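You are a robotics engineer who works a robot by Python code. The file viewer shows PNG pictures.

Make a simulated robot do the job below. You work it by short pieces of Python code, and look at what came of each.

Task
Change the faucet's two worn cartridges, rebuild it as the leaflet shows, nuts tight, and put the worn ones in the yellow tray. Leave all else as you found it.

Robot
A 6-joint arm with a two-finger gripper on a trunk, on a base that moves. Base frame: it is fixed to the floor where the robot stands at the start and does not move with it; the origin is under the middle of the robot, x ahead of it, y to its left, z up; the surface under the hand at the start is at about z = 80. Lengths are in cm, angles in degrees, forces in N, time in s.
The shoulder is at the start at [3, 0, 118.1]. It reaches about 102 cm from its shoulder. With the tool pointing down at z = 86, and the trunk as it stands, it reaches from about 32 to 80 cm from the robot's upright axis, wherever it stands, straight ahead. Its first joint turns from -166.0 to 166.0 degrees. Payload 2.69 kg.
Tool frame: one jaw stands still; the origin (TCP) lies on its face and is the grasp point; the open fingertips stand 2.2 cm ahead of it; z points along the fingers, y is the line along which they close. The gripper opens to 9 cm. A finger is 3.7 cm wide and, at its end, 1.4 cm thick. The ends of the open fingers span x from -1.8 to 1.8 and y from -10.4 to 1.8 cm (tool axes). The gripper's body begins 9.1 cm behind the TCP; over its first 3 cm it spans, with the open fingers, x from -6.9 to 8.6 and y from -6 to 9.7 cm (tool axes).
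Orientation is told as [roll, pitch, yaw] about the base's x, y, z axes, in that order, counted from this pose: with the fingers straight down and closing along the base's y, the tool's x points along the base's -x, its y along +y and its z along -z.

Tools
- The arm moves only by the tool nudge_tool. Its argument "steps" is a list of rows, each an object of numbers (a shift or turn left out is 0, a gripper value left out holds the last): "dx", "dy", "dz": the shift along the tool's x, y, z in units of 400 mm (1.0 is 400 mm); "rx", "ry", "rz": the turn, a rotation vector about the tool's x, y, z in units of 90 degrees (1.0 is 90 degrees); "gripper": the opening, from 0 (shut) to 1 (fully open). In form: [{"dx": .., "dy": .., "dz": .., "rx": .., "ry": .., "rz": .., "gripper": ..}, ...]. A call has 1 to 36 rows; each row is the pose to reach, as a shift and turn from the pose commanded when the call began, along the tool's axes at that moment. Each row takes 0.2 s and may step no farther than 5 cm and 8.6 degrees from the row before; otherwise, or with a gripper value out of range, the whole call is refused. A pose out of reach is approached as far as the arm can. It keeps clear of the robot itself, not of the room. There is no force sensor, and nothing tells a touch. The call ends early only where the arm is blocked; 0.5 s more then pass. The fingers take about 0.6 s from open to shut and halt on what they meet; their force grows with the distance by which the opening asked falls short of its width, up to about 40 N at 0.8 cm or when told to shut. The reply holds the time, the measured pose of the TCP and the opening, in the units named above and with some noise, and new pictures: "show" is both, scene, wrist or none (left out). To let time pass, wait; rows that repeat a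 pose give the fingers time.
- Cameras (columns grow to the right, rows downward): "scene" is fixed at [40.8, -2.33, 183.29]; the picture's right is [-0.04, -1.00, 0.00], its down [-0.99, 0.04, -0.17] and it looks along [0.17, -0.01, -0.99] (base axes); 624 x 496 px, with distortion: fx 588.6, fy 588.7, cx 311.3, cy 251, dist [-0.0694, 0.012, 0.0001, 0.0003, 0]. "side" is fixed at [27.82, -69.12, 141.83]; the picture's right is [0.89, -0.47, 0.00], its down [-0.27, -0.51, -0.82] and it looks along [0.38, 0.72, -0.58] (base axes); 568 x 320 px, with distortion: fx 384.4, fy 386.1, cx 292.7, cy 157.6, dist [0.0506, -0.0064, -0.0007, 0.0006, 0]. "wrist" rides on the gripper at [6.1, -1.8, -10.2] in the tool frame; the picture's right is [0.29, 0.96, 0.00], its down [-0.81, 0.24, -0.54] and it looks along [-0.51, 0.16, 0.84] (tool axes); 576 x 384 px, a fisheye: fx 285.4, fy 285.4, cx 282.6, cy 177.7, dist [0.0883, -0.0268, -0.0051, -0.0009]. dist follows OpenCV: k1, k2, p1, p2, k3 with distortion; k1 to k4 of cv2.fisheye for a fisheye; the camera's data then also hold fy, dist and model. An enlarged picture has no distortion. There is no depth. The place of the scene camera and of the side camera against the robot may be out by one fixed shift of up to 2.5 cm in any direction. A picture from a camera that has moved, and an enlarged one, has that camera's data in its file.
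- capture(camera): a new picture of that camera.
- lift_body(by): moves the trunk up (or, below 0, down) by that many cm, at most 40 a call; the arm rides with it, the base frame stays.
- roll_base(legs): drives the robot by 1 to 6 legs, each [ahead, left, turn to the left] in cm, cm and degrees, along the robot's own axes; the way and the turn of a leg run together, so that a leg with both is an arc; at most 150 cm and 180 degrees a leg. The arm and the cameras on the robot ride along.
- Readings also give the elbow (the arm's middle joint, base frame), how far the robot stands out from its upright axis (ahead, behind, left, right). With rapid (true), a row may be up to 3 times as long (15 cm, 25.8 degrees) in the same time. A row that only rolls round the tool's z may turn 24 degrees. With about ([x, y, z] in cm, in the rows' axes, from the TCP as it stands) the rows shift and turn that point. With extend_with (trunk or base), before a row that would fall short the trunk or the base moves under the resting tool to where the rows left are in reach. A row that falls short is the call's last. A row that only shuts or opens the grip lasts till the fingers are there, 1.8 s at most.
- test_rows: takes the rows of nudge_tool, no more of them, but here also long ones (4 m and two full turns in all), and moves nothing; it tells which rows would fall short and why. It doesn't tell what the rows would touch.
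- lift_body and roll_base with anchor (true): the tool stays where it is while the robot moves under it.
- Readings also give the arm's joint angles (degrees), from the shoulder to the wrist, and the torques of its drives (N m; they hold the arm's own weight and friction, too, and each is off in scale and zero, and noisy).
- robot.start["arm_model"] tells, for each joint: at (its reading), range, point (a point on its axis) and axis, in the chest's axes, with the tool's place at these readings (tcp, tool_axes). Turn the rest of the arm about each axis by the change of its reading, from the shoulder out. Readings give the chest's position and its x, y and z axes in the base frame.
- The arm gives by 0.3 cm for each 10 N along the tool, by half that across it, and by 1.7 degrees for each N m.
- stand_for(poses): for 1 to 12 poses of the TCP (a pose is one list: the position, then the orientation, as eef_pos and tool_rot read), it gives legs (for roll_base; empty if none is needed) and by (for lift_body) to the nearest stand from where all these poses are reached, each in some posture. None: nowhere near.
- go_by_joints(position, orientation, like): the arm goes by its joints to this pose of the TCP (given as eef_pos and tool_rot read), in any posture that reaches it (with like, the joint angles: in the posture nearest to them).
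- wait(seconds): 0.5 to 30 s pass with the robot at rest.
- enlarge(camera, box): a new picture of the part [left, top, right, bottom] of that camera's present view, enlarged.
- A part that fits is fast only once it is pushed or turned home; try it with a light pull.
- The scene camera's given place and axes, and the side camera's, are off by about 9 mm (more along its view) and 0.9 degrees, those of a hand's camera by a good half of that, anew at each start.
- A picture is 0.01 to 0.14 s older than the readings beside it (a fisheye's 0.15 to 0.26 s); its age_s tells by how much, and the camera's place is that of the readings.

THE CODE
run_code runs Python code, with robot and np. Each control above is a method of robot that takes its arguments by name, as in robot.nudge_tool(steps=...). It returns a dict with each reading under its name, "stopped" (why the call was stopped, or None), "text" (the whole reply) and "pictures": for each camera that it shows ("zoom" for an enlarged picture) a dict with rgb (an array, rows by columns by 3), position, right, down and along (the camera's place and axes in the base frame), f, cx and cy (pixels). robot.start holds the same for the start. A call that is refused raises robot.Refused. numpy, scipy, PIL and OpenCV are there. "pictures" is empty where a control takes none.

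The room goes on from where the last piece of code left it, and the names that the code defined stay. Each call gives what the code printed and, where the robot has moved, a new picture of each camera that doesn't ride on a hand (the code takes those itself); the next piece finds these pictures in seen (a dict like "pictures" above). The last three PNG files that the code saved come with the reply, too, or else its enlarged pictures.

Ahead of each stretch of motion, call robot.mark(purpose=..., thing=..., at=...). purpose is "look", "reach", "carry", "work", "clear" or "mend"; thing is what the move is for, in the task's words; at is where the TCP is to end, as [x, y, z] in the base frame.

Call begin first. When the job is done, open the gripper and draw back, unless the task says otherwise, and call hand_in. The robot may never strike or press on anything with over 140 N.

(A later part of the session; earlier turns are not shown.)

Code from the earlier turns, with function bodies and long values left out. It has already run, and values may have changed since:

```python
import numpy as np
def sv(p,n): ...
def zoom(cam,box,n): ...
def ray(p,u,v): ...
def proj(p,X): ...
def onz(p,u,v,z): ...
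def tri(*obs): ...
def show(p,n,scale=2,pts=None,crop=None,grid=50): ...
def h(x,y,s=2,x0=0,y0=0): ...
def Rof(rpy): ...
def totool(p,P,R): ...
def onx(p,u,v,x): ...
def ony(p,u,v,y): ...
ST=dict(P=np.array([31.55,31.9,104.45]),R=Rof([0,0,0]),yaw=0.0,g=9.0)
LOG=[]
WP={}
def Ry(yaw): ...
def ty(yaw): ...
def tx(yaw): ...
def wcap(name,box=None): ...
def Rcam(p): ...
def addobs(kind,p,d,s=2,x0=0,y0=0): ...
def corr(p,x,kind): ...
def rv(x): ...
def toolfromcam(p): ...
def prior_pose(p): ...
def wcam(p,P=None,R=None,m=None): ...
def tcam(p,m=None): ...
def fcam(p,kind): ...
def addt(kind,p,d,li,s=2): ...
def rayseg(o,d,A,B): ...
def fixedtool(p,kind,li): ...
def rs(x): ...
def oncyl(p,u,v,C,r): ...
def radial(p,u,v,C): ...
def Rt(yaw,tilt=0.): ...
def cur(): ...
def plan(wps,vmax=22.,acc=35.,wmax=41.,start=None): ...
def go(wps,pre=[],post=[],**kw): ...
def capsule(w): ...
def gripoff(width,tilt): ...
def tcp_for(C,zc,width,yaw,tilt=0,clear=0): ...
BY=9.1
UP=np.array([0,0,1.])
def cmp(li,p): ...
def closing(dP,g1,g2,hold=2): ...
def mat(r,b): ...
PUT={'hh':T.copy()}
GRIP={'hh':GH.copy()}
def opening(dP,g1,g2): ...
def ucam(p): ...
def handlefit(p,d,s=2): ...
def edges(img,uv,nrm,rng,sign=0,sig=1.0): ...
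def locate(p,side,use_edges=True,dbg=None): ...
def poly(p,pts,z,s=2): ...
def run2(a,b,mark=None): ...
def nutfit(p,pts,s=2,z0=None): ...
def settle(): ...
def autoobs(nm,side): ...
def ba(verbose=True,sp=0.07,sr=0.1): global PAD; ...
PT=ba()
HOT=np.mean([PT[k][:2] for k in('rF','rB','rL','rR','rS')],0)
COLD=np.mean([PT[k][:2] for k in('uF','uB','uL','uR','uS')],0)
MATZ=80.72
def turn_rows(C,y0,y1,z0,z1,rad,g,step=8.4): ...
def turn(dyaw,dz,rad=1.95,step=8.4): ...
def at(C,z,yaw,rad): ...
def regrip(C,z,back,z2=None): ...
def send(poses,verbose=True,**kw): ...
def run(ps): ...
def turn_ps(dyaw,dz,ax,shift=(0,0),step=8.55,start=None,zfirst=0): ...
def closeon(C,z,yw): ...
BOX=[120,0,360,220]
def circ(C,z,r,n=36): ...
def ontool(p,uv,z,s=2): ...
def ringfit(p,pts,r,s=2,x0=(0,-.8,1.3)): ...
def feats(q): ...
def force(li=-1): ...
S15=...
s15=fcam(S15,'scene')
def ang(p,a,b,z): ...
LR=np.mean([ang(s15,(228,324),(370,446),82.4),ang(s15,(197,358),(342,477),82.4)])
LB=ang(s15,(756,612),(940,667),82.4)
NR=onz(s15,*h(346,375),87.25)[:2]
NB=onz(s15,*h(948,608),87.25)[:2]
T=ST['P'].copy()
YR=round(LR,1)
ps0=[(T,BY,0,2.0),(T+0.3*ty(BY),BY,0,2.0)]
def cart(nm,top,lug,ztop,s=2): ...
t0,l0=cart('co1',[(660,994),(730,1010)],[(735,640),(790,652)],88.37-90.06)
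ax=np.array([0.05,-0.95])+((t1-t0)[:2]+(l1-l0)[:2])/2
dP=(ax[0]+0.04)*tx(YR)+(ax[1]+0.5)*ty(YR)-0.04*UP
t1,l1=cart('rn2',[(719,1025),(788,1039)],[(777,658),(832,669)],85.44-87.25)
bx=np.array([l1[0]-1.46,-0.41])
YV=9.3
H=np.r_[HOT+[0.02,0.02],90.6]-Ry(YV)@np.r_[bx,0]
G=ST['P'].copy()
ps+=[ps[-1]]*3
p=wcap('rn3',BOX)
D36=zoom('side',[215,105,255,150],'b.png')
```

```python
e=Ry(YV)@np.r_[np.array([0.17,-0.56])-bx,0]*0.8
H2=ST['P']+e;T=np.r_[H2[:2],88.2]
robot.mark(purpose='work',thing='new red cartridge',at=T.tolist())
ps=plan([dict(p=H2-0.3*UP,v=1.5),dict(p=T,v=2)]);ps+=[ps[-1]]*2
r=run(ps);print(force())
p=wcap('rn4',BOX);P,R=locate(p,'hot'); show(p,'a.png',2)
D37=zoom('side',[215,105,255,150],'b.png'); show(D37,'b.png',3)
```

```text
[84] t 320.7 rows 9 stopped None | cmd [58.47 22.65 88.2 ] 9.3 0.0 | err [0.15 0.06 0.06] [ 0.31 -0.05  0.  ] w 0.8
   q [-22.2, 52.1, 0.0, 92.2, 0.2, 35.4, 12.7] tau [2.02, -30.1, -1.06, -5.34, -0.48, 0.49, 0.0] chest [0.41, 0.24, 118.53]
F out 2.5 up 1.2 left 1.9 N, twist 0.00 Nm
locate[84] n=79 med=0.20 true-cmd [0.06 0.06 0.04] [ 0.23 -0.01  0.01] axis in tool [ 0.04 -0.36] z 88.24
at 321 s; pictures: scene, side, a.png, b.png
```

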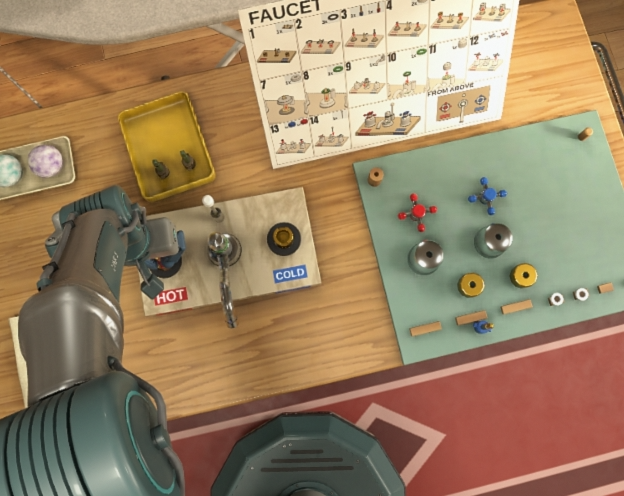

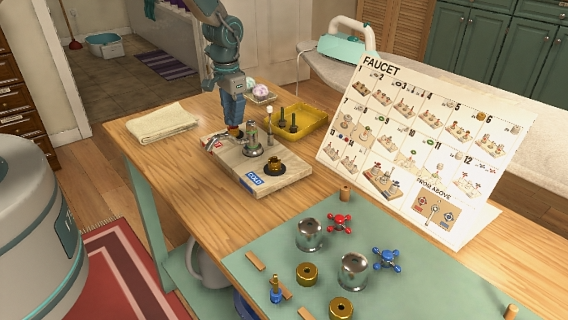

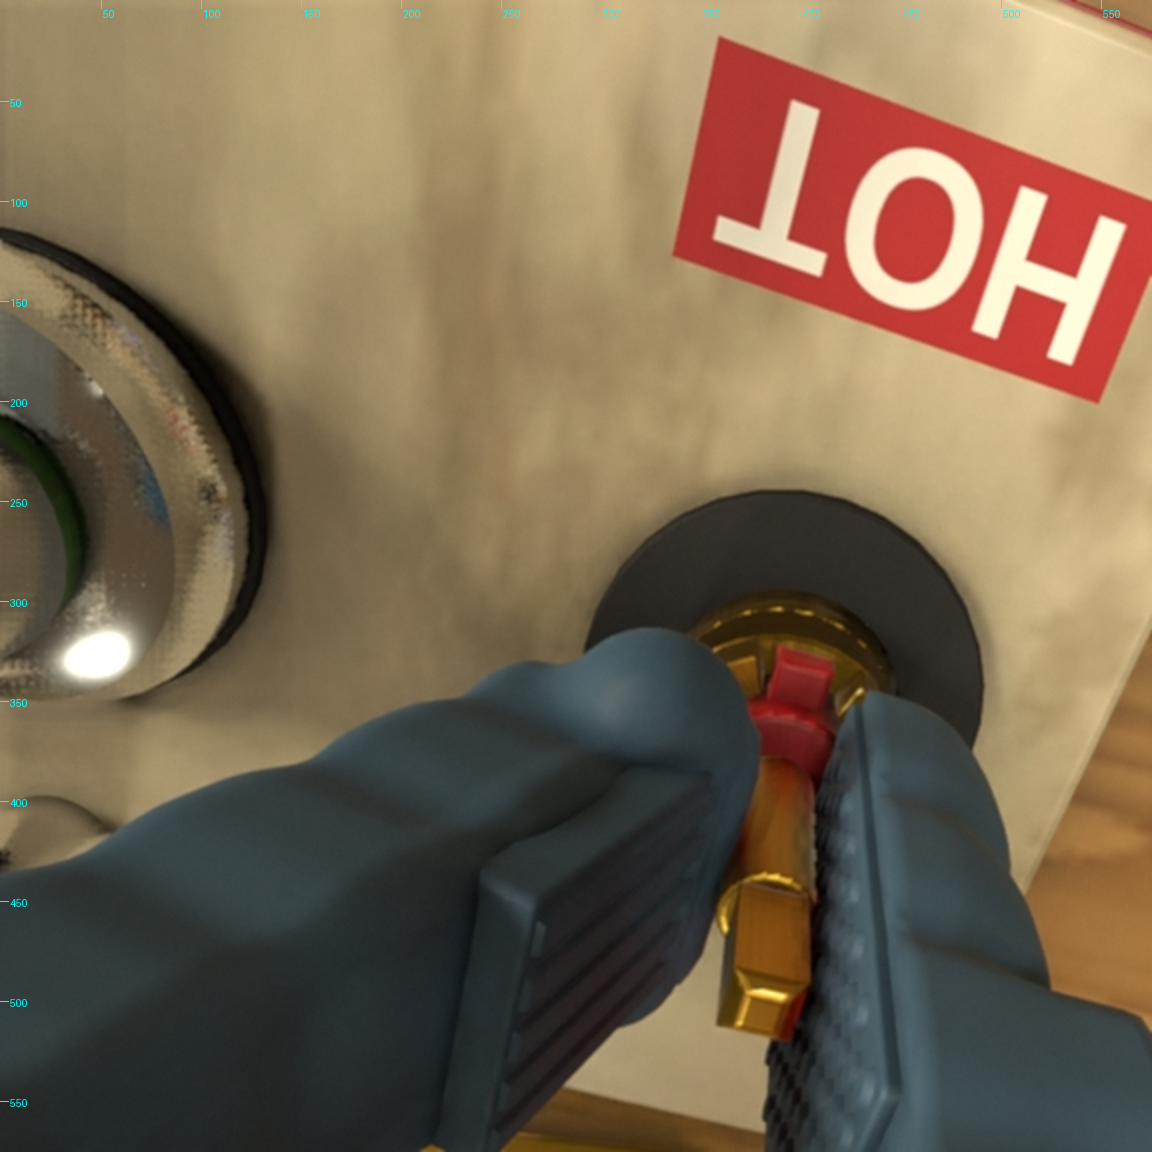

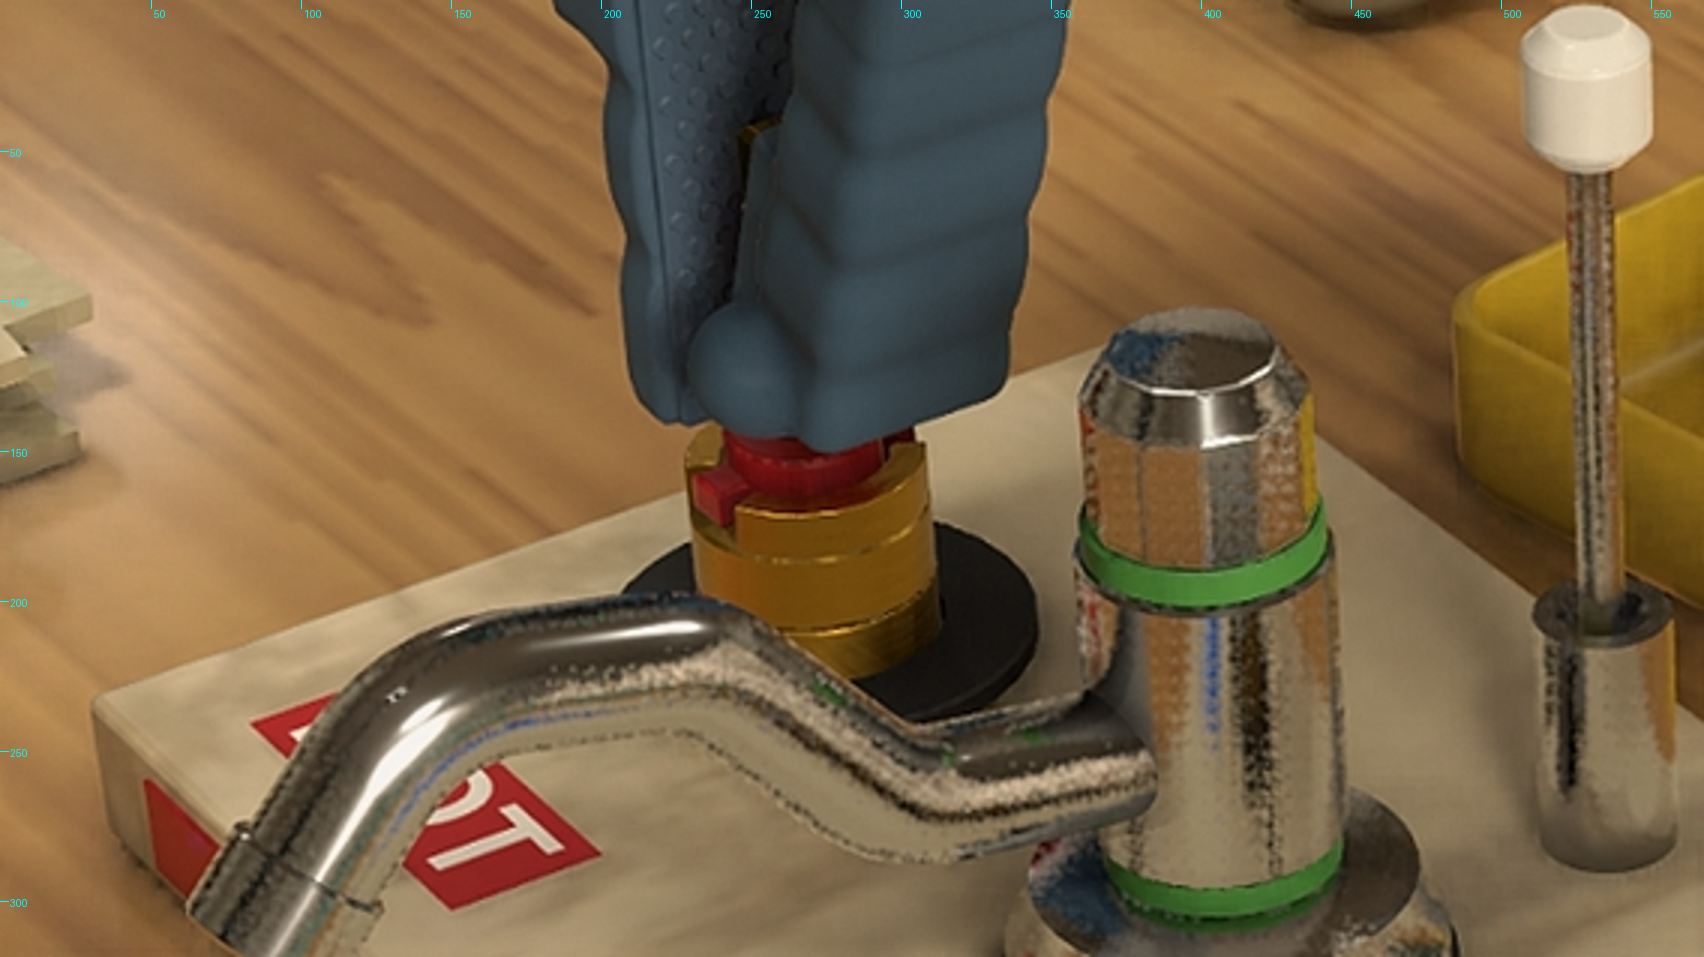

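```python
import inspect
print(ST['P'],ST['yaw'],ST['tilt'],ST['g'])
print(force())
print(PUT); print(GRIP); print(list(WP.keys()))
zoom('side',[215,105,255,150],'a.png')
zoom('scene',[130,228,190,288],'b.png')
```

```text
[58.47 22.65 88.2 ] 9.3 0.0 0.0
F out 2.5 up 1.2 left 1.9 N, twist 0.00 Nm
{'hh': array([ 65.59, -17.42,  83.19]), 'ch': array([ 68.15, -29.65,  83.19]), 'cc': array([ 60.1 , -30.49,  84.82]), 'hc': array([ 57.64, -18.74,  84.9 ]), 'cn': array([ 54.58, -35.92,  83.14]), 'hn': array([ 51.37, -28.97,  83.11]), 'cw': array([ 49.78, -43.56,  83.2 ]), 'hw': array([ 50.68, -48.03,  83.23])}
{'hh': array([58.02, 25.43, 91.12]), 'ch': array([61.12,  5.29, 91.12]), 'cc': array([61.32,  4.7 , 87.08]), 'hc': array([58.09, 24.96, 87.06]), 'cn': array([61.58,  4.23, 87.93]), 'hn': array([58.36, 20.48, 87.89]), 'cw': array([61.74,  3.21, 87.66]), 'hw': array([57.75, 22.09, 87.66]), 'co': array([61.74,  2.72, 88.35]), 'ho': array([58.48, 22.77, 88.35]), 'rn': array([ 49.75, -20.86,  85.44])}
['w0', 'W1', 'za', 'zb', 'h1', 'h1z', 'h1y', 'pad', 'padtip', 'h2', 'h2z', 'h3z', 'h4z', 'm1', 'm1z', 'm1r', 'm2z', 'm3z', 'c1z', 'c2z', 'c3z', 'cc1', 'cc2', 'cc3', 'hc1', 'hc2', 'hc3', 'cn1', 'cn1w', 'cn1b', 'cn2', 'cn3', 'cn4', 'cn5', 'cn6', 'cn7', 'cn8', 'cn9', 'cn10', 'cn11', 'cn12', 'cn13', 'cn14', 'cn15', 'cn16', 'hn1', 'hn2', 'hn3', 'hn4', 'nb', 'nr', 'cw1', 'cw2', 'cw3', 'cw4', 'cw4w', 'hw1', 'hw1l', 'hw2', 'hw3', 'co1', 'co2', 'co3', 'co4', 'ho1', 'ho2', 'rn1', 'rn2', 'rn3', 'rn4']
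at 321 s; pictures: a.png, b.png
```

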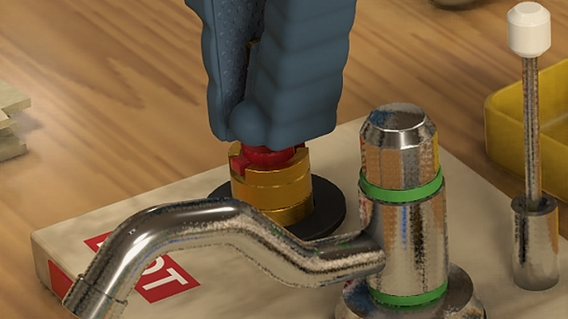

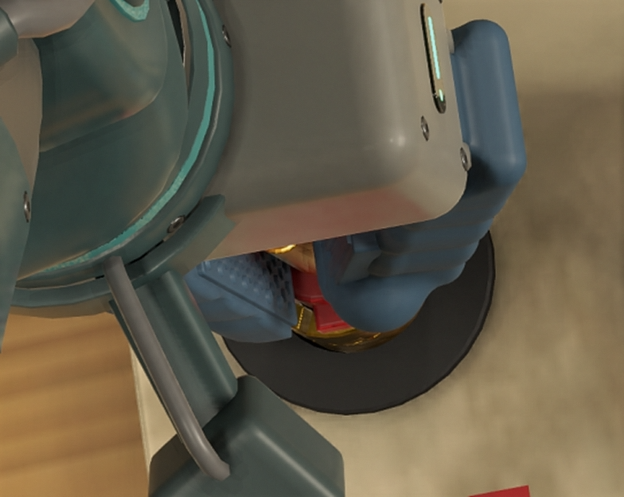

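```python
import dis, os
p=robot.capture(camera='scene')['pictures']['scene']; show(p,'a.png',2)
p=robot.capture(camera='side')['pictures']['side']; show(p,'b.png',2)
print(closing(np.array([0,0,-0.2]),1.35,0.0))
print(opening(np.array([0,0.3,0.]),1.35,2.0))
print(cur())
print([f for f in os.listdir('.') if f.endswith('png')][:200])
```

```text
[(array([58.47, 22.65, 88.1 ]), 9.3, 0.0, 1.35), (array([58.47, 22.65, 88.  ]), 9.3, 0.0, 1.35), (array([58.47, 22.65, 88.  ]), 9.3, 0.0, 0.0), (array([58.47, 22.65, 88.  ]), 9.3, 0.0, 0.0), (array([58.47, 22.65, 88.  ]), 9.3, 0.0, 0.0)]
[(array([58.47, 22.65, 88.2 ]), 9.3, 0.0, 1.35), (array([58.47, 22.65, 88.2 ]), 9.3, 0.0, 1.35), (array([58.47, 22.8 , 88.2 ]), 9.3, 0.0, 2.0), (array([58.47, 22.95, 88.2 ]), 9.3, 0.0, 2.0)]
(array([58.47, 22.65, 88.2 ]), 9.3, 0.0, 0.0)
['a.png', 'c.png', 'b.png']
at 321 s; pictures: a.png, b.png
```

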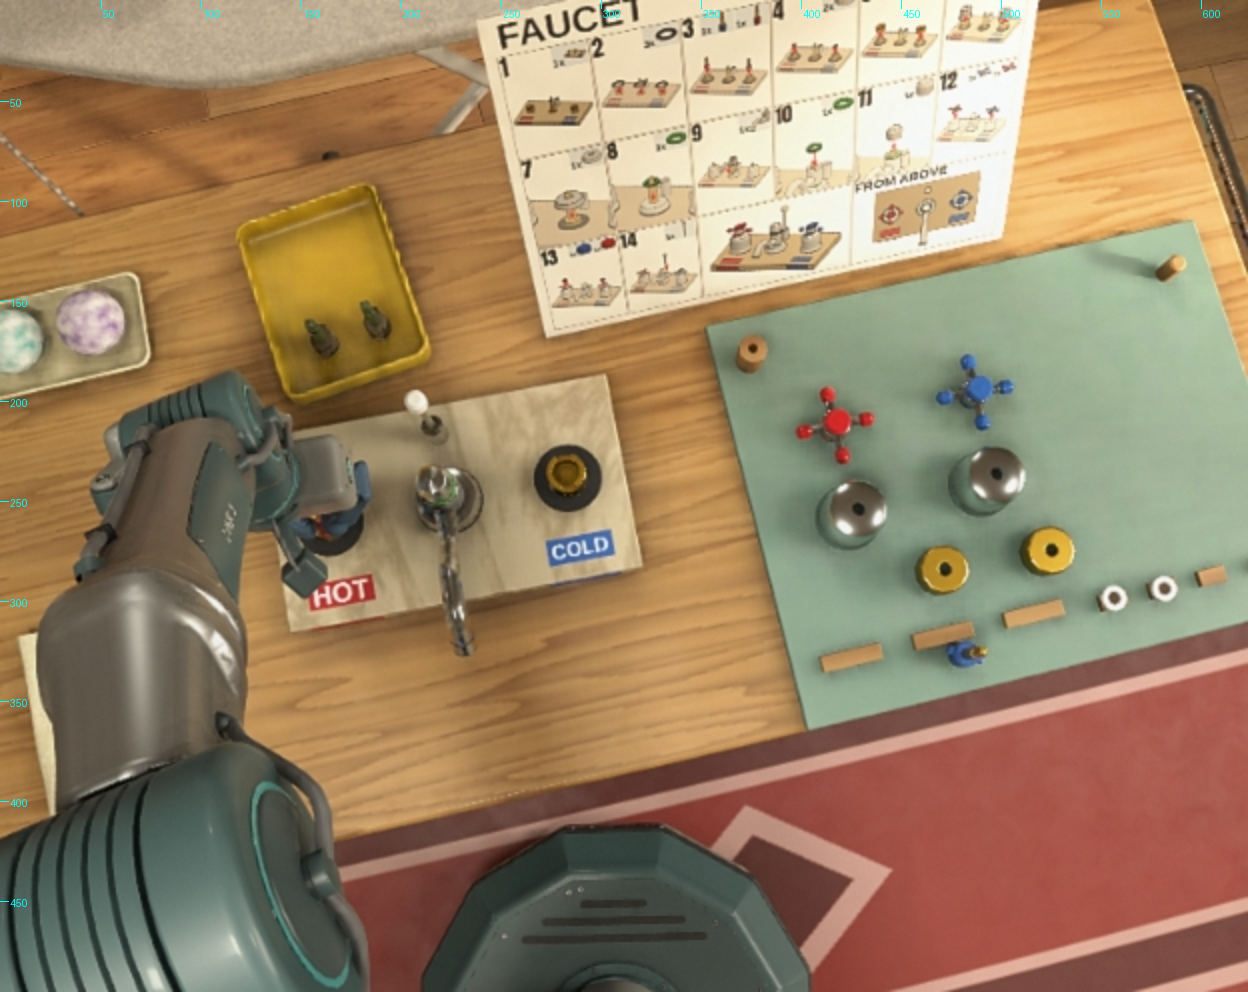

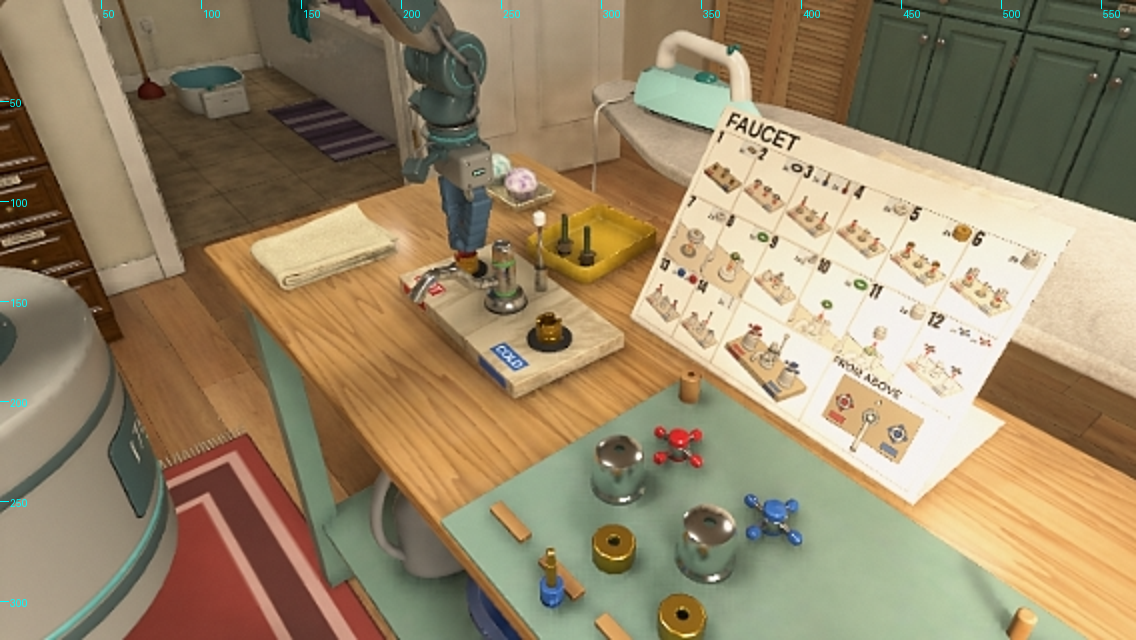

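```python
robot.mark(purpose='work',thing='new red cartridge',at=[58.47,22.63,87.95])
P=ST['P'].copy()
ps=[(P+[0,-0.01,-0.13],9.3,0,0.0),(P+[0,-0.02,-0.25],9.3,0,0.0),(P+[0,-0.02,-0.25],9.3,0,0.0),(P+[0,-0.02,-0.25],9.3,0,0.0)]
run(ps)
print(force())
wcap('rn5',BOX)
locate(WP['rn5'],'hot')
zoom('side',[215,105,255,150],'b.png')
```

```text
[85] t 321.6 rows 4 stopped None | cmd [58.47 22.63 87.95] 9.3 0 | err [0.14 0.18 0.12] [0.3  0.05 0.  ] w 0.8
   q [-22.1, 52.4, 0.0, 91.8, 0.5, 35.6, 12.4] tau [3.26, -26.63, -0.91, -5.31, -0.99, 0.03, -0.07] chest [0.44, 0.36, 118.54]
F out 0.3 up 7.5 left 3.9 N, twist -0.07 Nm
locate[85] n=78 med=0.21 true-cmd [0.09 0.07 0.18] [ 0.29  0.13 -0.02] axis in tool [ 0.06 -0.34] z 88.13
at 322 s; pictures: scene, side, b.png
```

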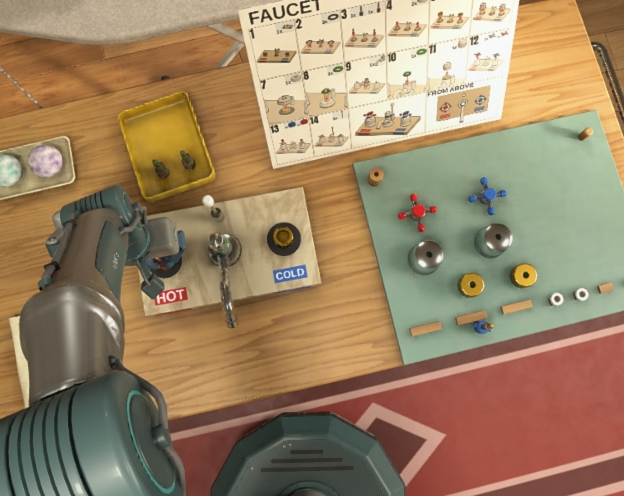

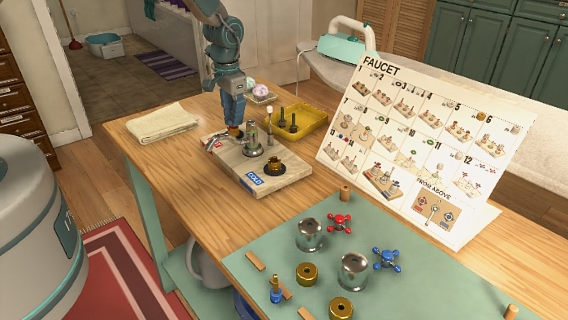

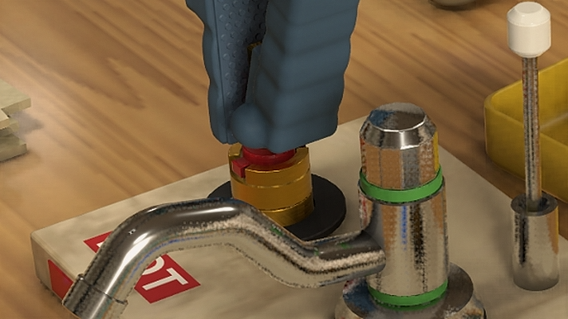

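```python
yw=9.3
P=np.array([58.47,22.62,88.15])
robot.mark(purpose='clear',thing='new red cartridge',at=[58.42,22.92,93.0])
rel=[(P,yw,0,0.0),(P,yw,0,2.0),(P+0.2*ty(yw)+[0,0,0.1],yw,0,2.0),(P+0.32*ty(yw)+[0,0,0.6],yw,0,2.0)]
yb=LB
G=np.r_[NB+[0,0.1],85.48]+0.85*ty(yb)
print(G,yb)
top=P+0.32*ty(yw); top[2]=96.5
ps=plan([dict(p=top,yaw=yw,tilt=0,g=2.0,r=2.5),dict(p=np.r_[G[:2],96.0],yaw=yb,tilt=0,g=2.0,r=4.0),dict(p=np.r_[G[:2],90.3],yaw=yb,tilt=0,g=2.0,r=0.5),dict(p=G,yaw=yb,tilt=0,g=2.0,v=7)],start=rel[-1])
for q in rel+ps: print(np.round(q[0],2),round(q[1],1),q[3])
```

```text
[ 45.45 -29.92  85.48] 71.87165014171566
[58.47 22.62 88.15] 9.3 0.0
[58.47 22.62 88.15] 9.3 2.0
[58.44 22.82 88.25] 9.3 2.0
[58.42 22.94 88.75] 9.3 2.0
[58.42 22.94 89.4 ] 9.3 2.0
[58.42 22.94 91.36] 9.3 2.0
[58.41 22.89 94.61] 9.3 2.0
[57.64 19.76 96.47] 13.1 2.0
[56.63 15.64 96.43] 17.9 2.0
[55.62 11.51 96.39] 22.8 2.0
[54.6   7.39 96.35] 27.7 2.0
[53.59  3.27 96.31] 32.6 2.0
[52.58 -0.86 96.27] 37.5 2.0
[51.57 -4.98 96.24] 42.3 2.0
[50.56 -9.1  96.2 ] 47.2 2.0
[ 49.55 -13.23  96.16] 52.1 2.0
[ 48.53 -17.35  96.12] 57.0 2.0
[ 47.52 -21.47  96.08] 61.9 2.0
[ 46.51 -25.6   96.04] 66.8 2.0
[ 45.58 -29.39  95.1 ] 71.2 2.0
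[ 45.45 -29.92  92.05] 71.9 2.0
[ 45.45 -29.92  90.18] 71.9 2.0
[ 45.45 -29.92  88.83] 71.9 2.0
[ 45.45 -29.92  87.48] 71.9 2.0
[ 45.45 -29.92  86.13] 71.9 2.0
[ 45.45 -29.92  85.48] 71.9 2.0
at 322 s; pictures: none, as the robot has not moved
```

```python
pz=robot.enlarge(camera='scene',box=[460,305,510,345])['pictures']['zoom']
c=fcam(pz,'scene')
pts=[proj(c,np.r_[NB,87.25]),proj(c,np.r_[NB,MATZ]),proj(c,np.r_[NB,83.0])]
print(pts)
show(pz,'a.png',2,pts=np.array(pts).reshape(-1,2))
pz2=robot.enlarge(camera='side',box=[245,268,310,310])['pictures']['zoom']
c=fcam(pz2,'side')
pts=[proj(c,np.r_[NB,87.25]),proj(c,np.r_[NB,MATZ]),proj(c,np.r_[NB,83.0])]
show(pz2,'b.png',2,pts=np.array(pts).reshape(-1,2))
```

```text
[array([[390.98, 258.1 ]]), array([[247.85, 281.61]]), array([[295.65, 273.76]])]
at 322 s; pictures: a.png, b.png
```

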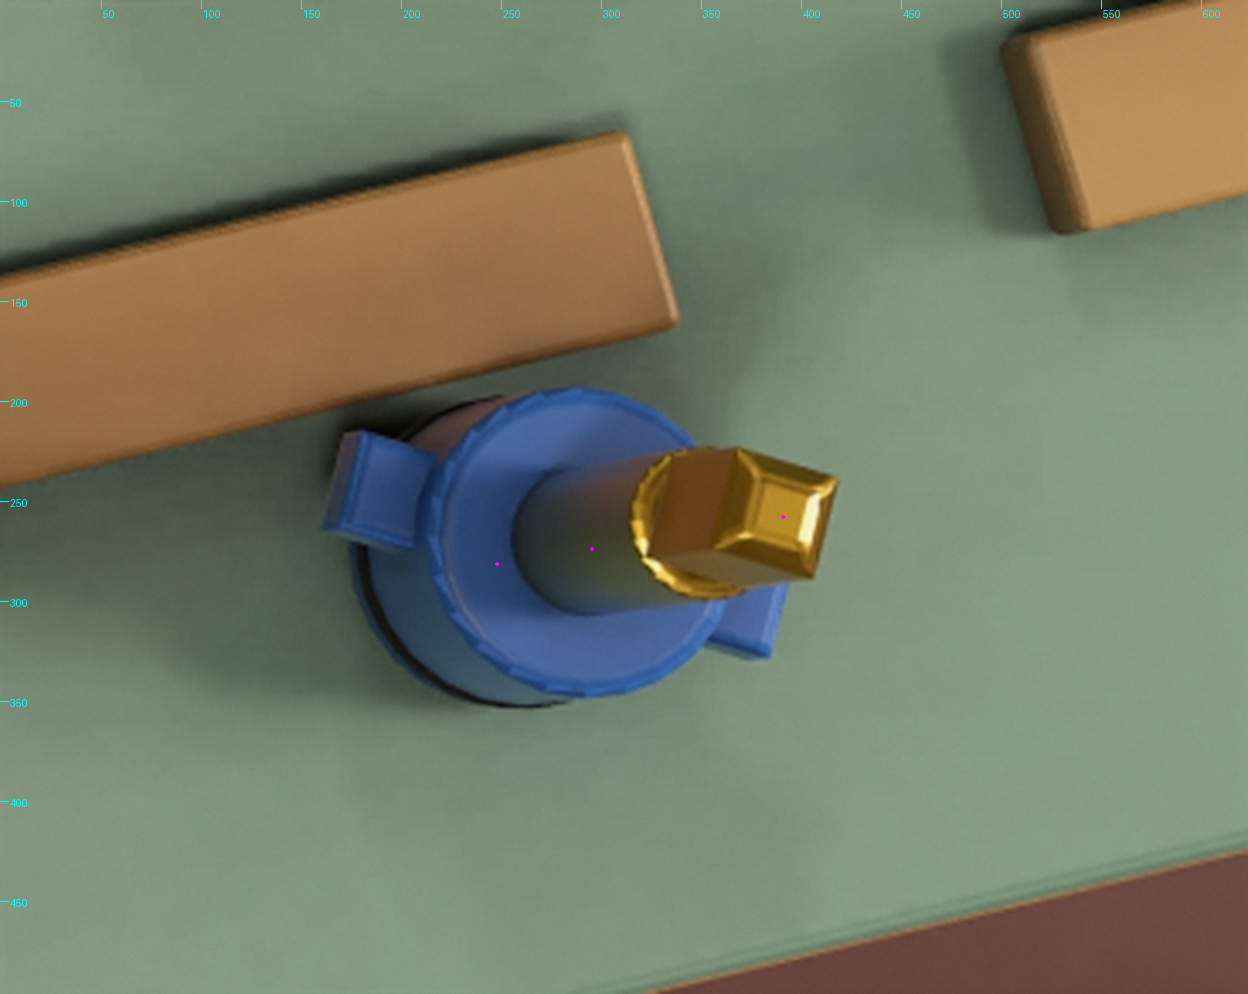

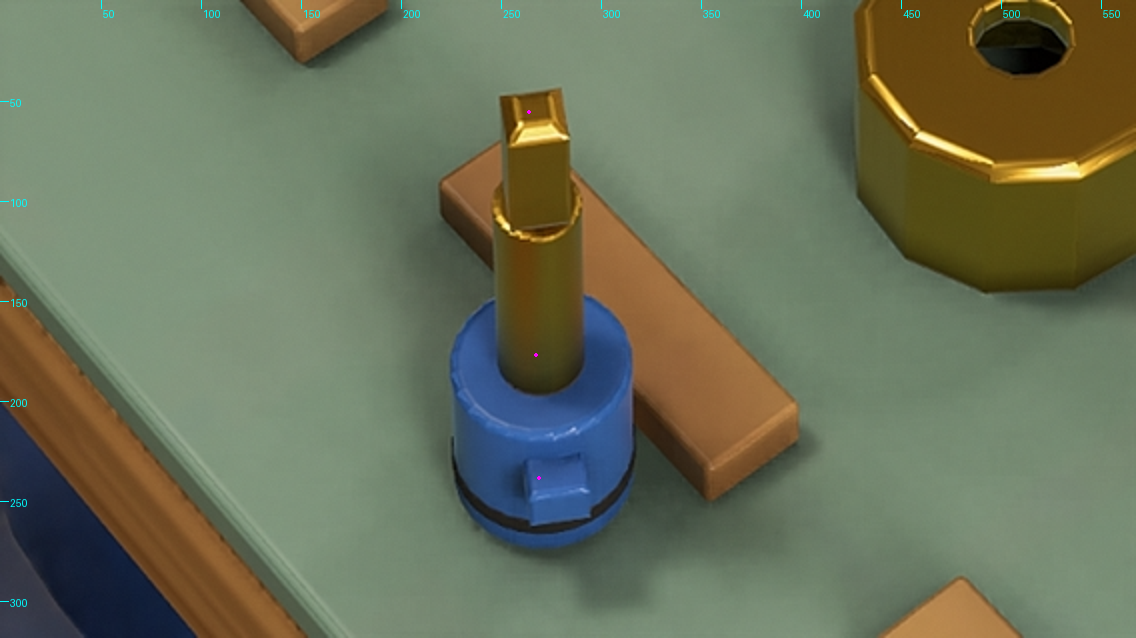

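```python
k=3
ps2=ps+[ps[-1]]*2
run2(rel+ps2[:k],ps2[k:],dict(purpose='reach',thing='new blue cartridge',at=[float(x) for x in np.round(G,2)]))
wcap('bn1',BOX)
show(WP['bn1'],'a.png',2)
show(WP['rn1'],'b.png',2)
zoom('side',[215,105,255,150],'c.png')
```

```text
[86] t 328.1 rows 28 stopped None | cmd [ 45.45 -29.92  85.48] 71.9 0.0 | err [ 0.03  0.06 -0.15] [ 0.13  0.06 -0.07] w 2.0
   q [35.3, 49.1, 0.0, 107.6, 0.3, 23.3, -107.4] tau [0.66, -29.04, -1.06, -5.32, -0.11, -0.11, 0.06] chest [0.31, -0.28, 118.48]
at 328 s; pictures: scene, side, a.png, b.png, c.png
```

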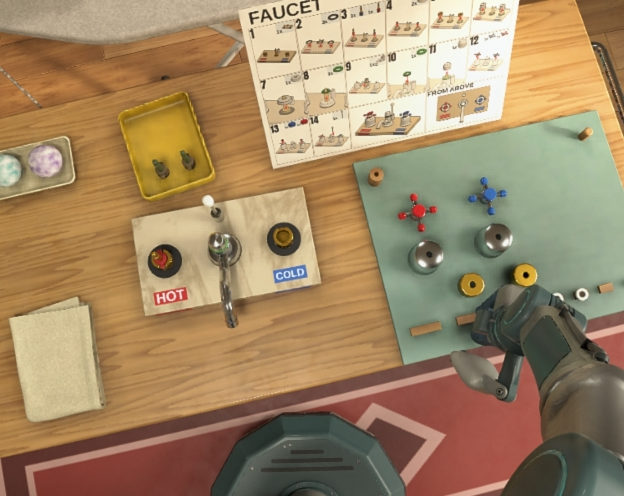

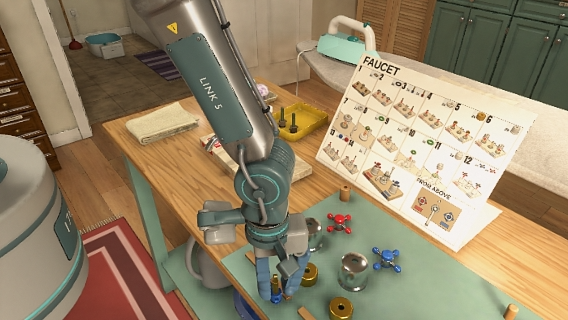

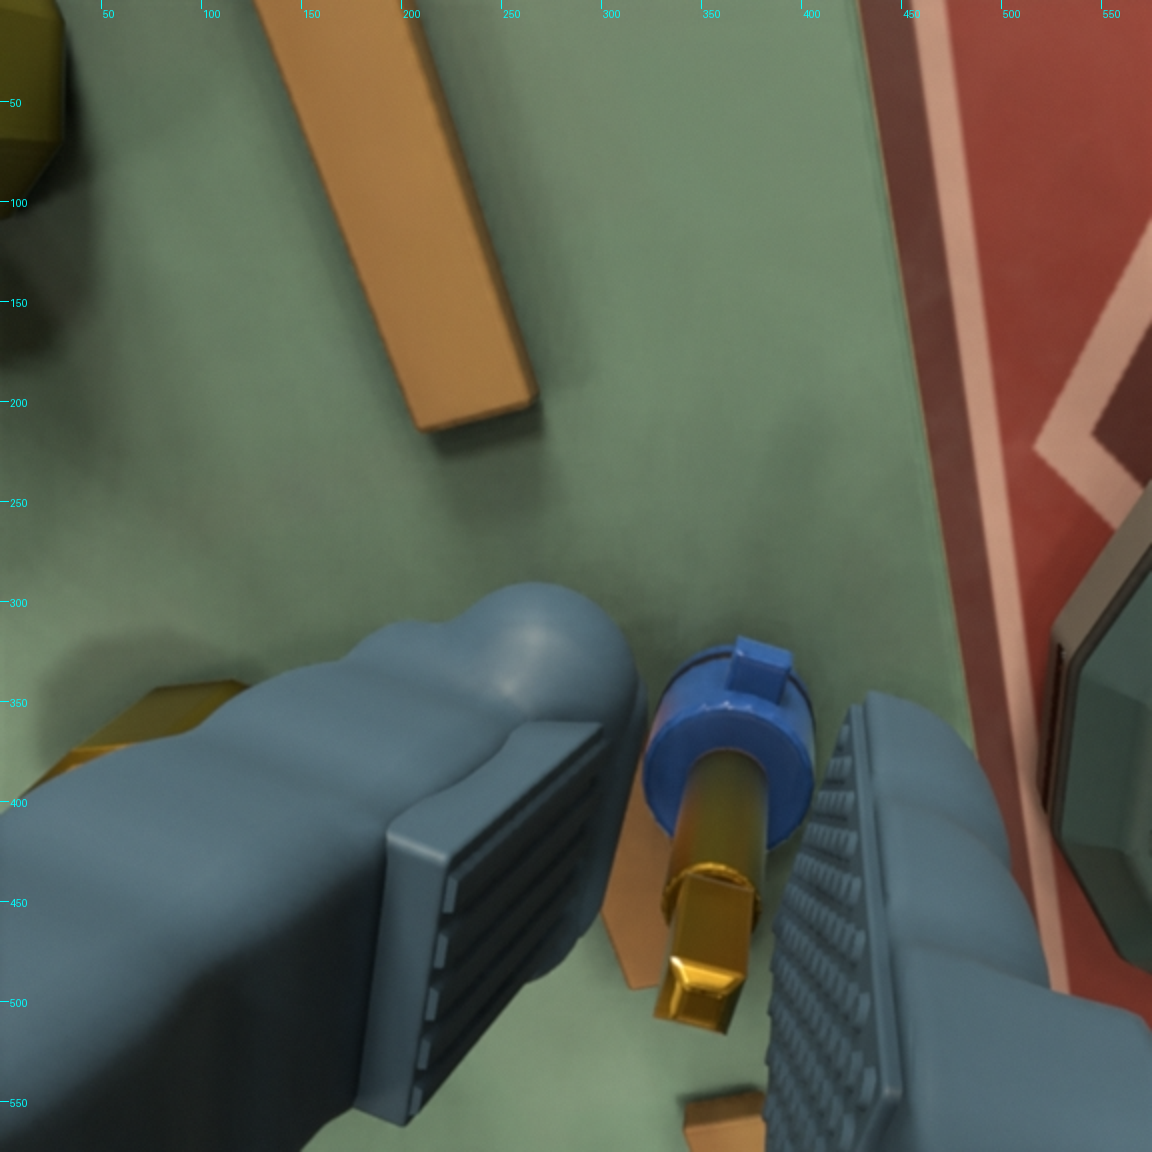

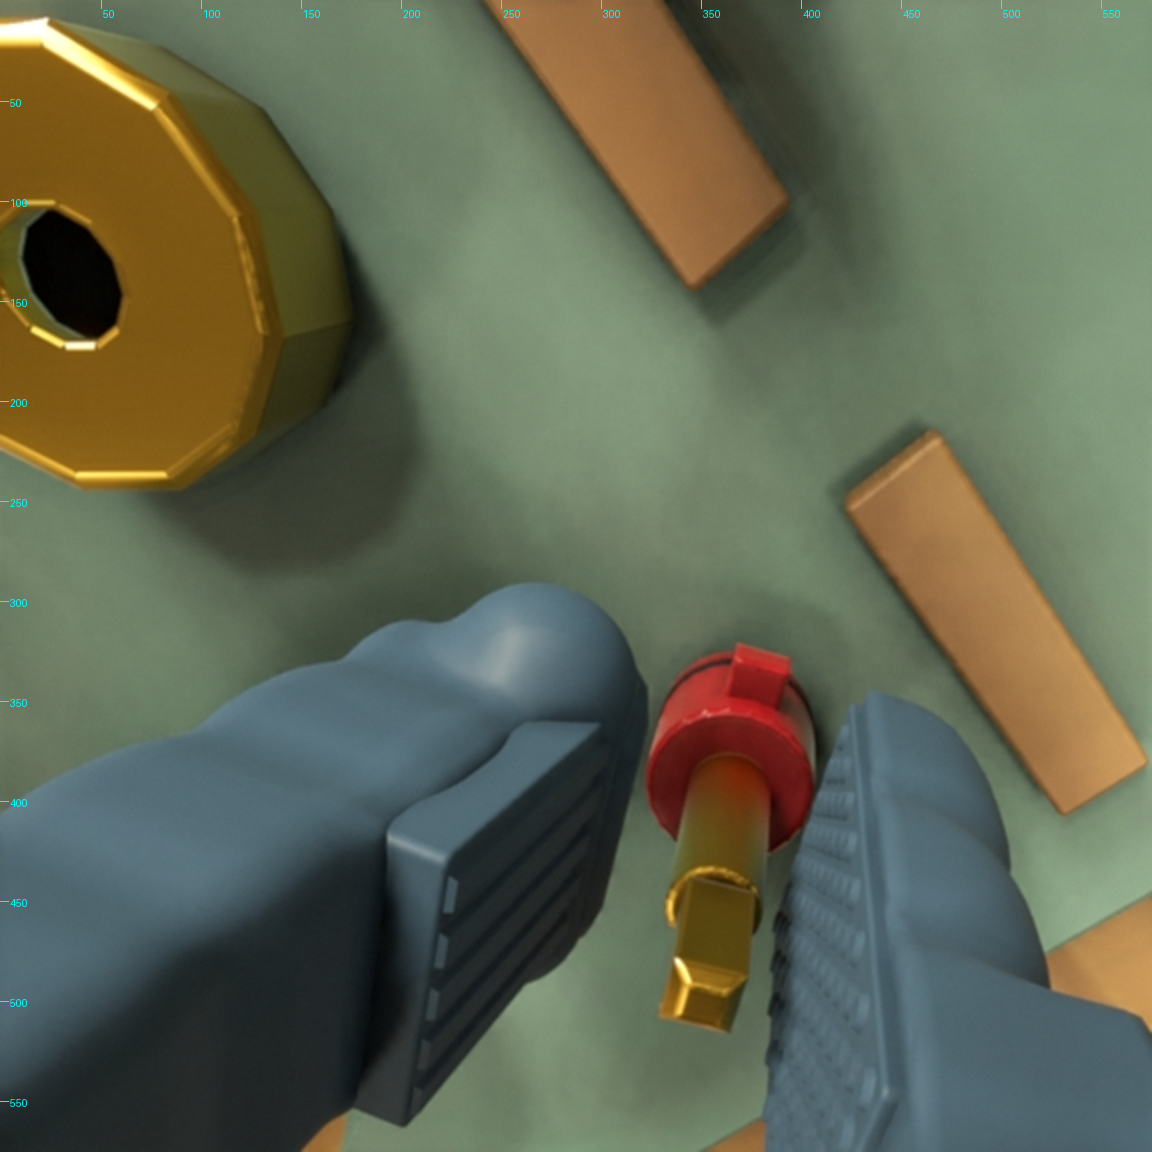

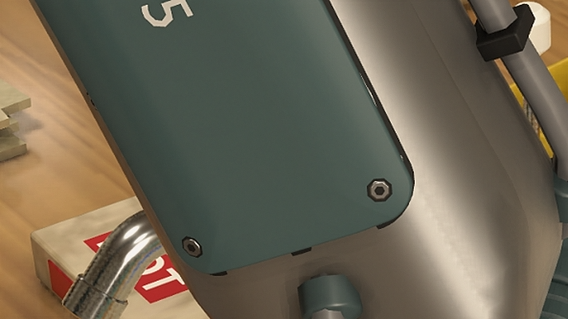

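```python
print(type(LOG[-1]), LOG[-1].keys() if isinstance(LOG[-1],dict) else len(LOG[-1]))
for i in range(79,87):
    L=LOG[i]
    print(i,{k:(np.round(v,2).tolist() if not isinstance(v,(str,dict,type(None))) else None) for k,v in L.items() if k in ('P','yaw','g','cmdP','cmd','opening')})
print(cart('bn1',[(654,1015),(727,1034)],[(738,636),(793,652)],-1.85))
print(cart('rn1',[(659,1016),(731,1032)],[(738,644),(790,658)],-1.85))
```

```text
<class 'dict'> dict_keys(['P', 'R', 'yaw', 'tilt', 'g', 'r'])
79 {'P': [58.48, 22.77, 88.35], 'yaw': 9.1, 'g': 0.0}
80 {'P': [75.94, 19.49, 85.02], 'yaw': 9.1, 'g': 0.0}
81 {'P': [49.4, -20.65, 85.48], 'yaw': 47.8, 'g': 2.0}
82 {'P': [49.75, -20.86, 85.44], 'yaw': 47.8, 'g': 0.0}
83 {'P': [58.55, 22.79, 90.6], 'yaw': 9.3, 'g': 0.0}
84 {'P': [58.47, 22.65, 88.2], 'yaw': 9.3, 'g': 0.0}
85 {'P': [58.47, 22.63, 87.95], 'yaw': 9.3, 'g': 0.0}
86 {'P': [45.45, -29.92, 85.48], 'yaw': 71.87, 'g': 2.0}
bn1 far top edge mid [-0.34 -0.93] w 0.68 lug end mid [ 1.61 -0.95] w 0.67 lug dir -0.5
(array([-0.34, -0.93, -1.85]), array([ 1.61, -0.95,  2.98]))
rn1 far top edge mid [-0.32 -0.89] w 0.66 lug end mid [ 1.52 -0.95] w 0.63 lug dir -1.6
(array([-0.32, -0.89, -1.85]), array([ 1.52, -0.95,  2.98]))
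at 328 s; pictures: none, as the robot has not moved
```

```python
yb=ST['yaw']
dP=-0.42*ty(yb)+0.05*tx(yb)+np.array([0,0,-0.04])
run(closing(dP,1.35,0.0))
GRIP['bn']=ST['P'].copy()
wcap('bn2',BOX)
w=LOG[-1]['r']
H=np.r_[COLD,90.6]+0.41*ty(9.3)
H[:2]+=[-0.03,-0.03]
robot.mark(purpose='carry',thing='new blue cartridge',at=[float(x) for x in np.round(H-[0,0,2.4],2)])
P=ST['P'].copy()
go([dict(p=np.r_[P[:2],94.0],yaw=yb,tilt=0,g=0.0,r=3.0),dict(p=np.r_[H[:2],94.0],yaw=9.3,tilt=0,g=0.0,r=2.5),dict(p=H,yaw=9.3,tilt=0,g=0.0,v=9)],post=[(H,9.3,0,0.0)]*3)
wcap('bn3',BOX)
locate(WP['bn3'],'cold')
print(force())
show(WP['bn3'],'a.png',2)
show(WP['rn3'],'b.png',2)
zoom('side',[255,135,295,180],'c.png')
```

```text
[87] t 329.7 rows 5 stopped None | cmd [ 45.83 -30.1   85.44] 71.9 0.0 | err [ 0.13  0.01 -0.13] [-0.13  0.25 -0.07] w 0.79
   q [34.9, 49.4, 0.0, 106.8, -0.7, 23.8, -106.1] tau [0.63, -28.77, -1.14, -5.31, 0.04, -0.09, -0.04] chest [0.32, -0.28, 118.48]
[88] t 334.2 rows 18 stopped None | cmd [61.76  2.69 90.6 ] 9.3 0 | err [ 0.02  0.23 -0.06] [-0.02  0.1   0.3 ] w 0.79
   q [-2.8, 48.6, 0.0, 95.0, 0.1, 36.3, -6.9] tau [1.12, -30.94, -0.86, -6.98, 0.09, -0.09, -0.05] chest [0.44, 0.02, 118.6]
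locate[88] n=88 med=0.14 true-cmd [-0.09  0.24 -0.11] [0.03 0.23 0.28] axis in tool [-0.08 -0.64] z 90.49
F out 0.2 up -0.4 left 0.5 N, twist -0.05 Nm
at 334 s; pictures: scene, side, a.png, b.png, c.png
```

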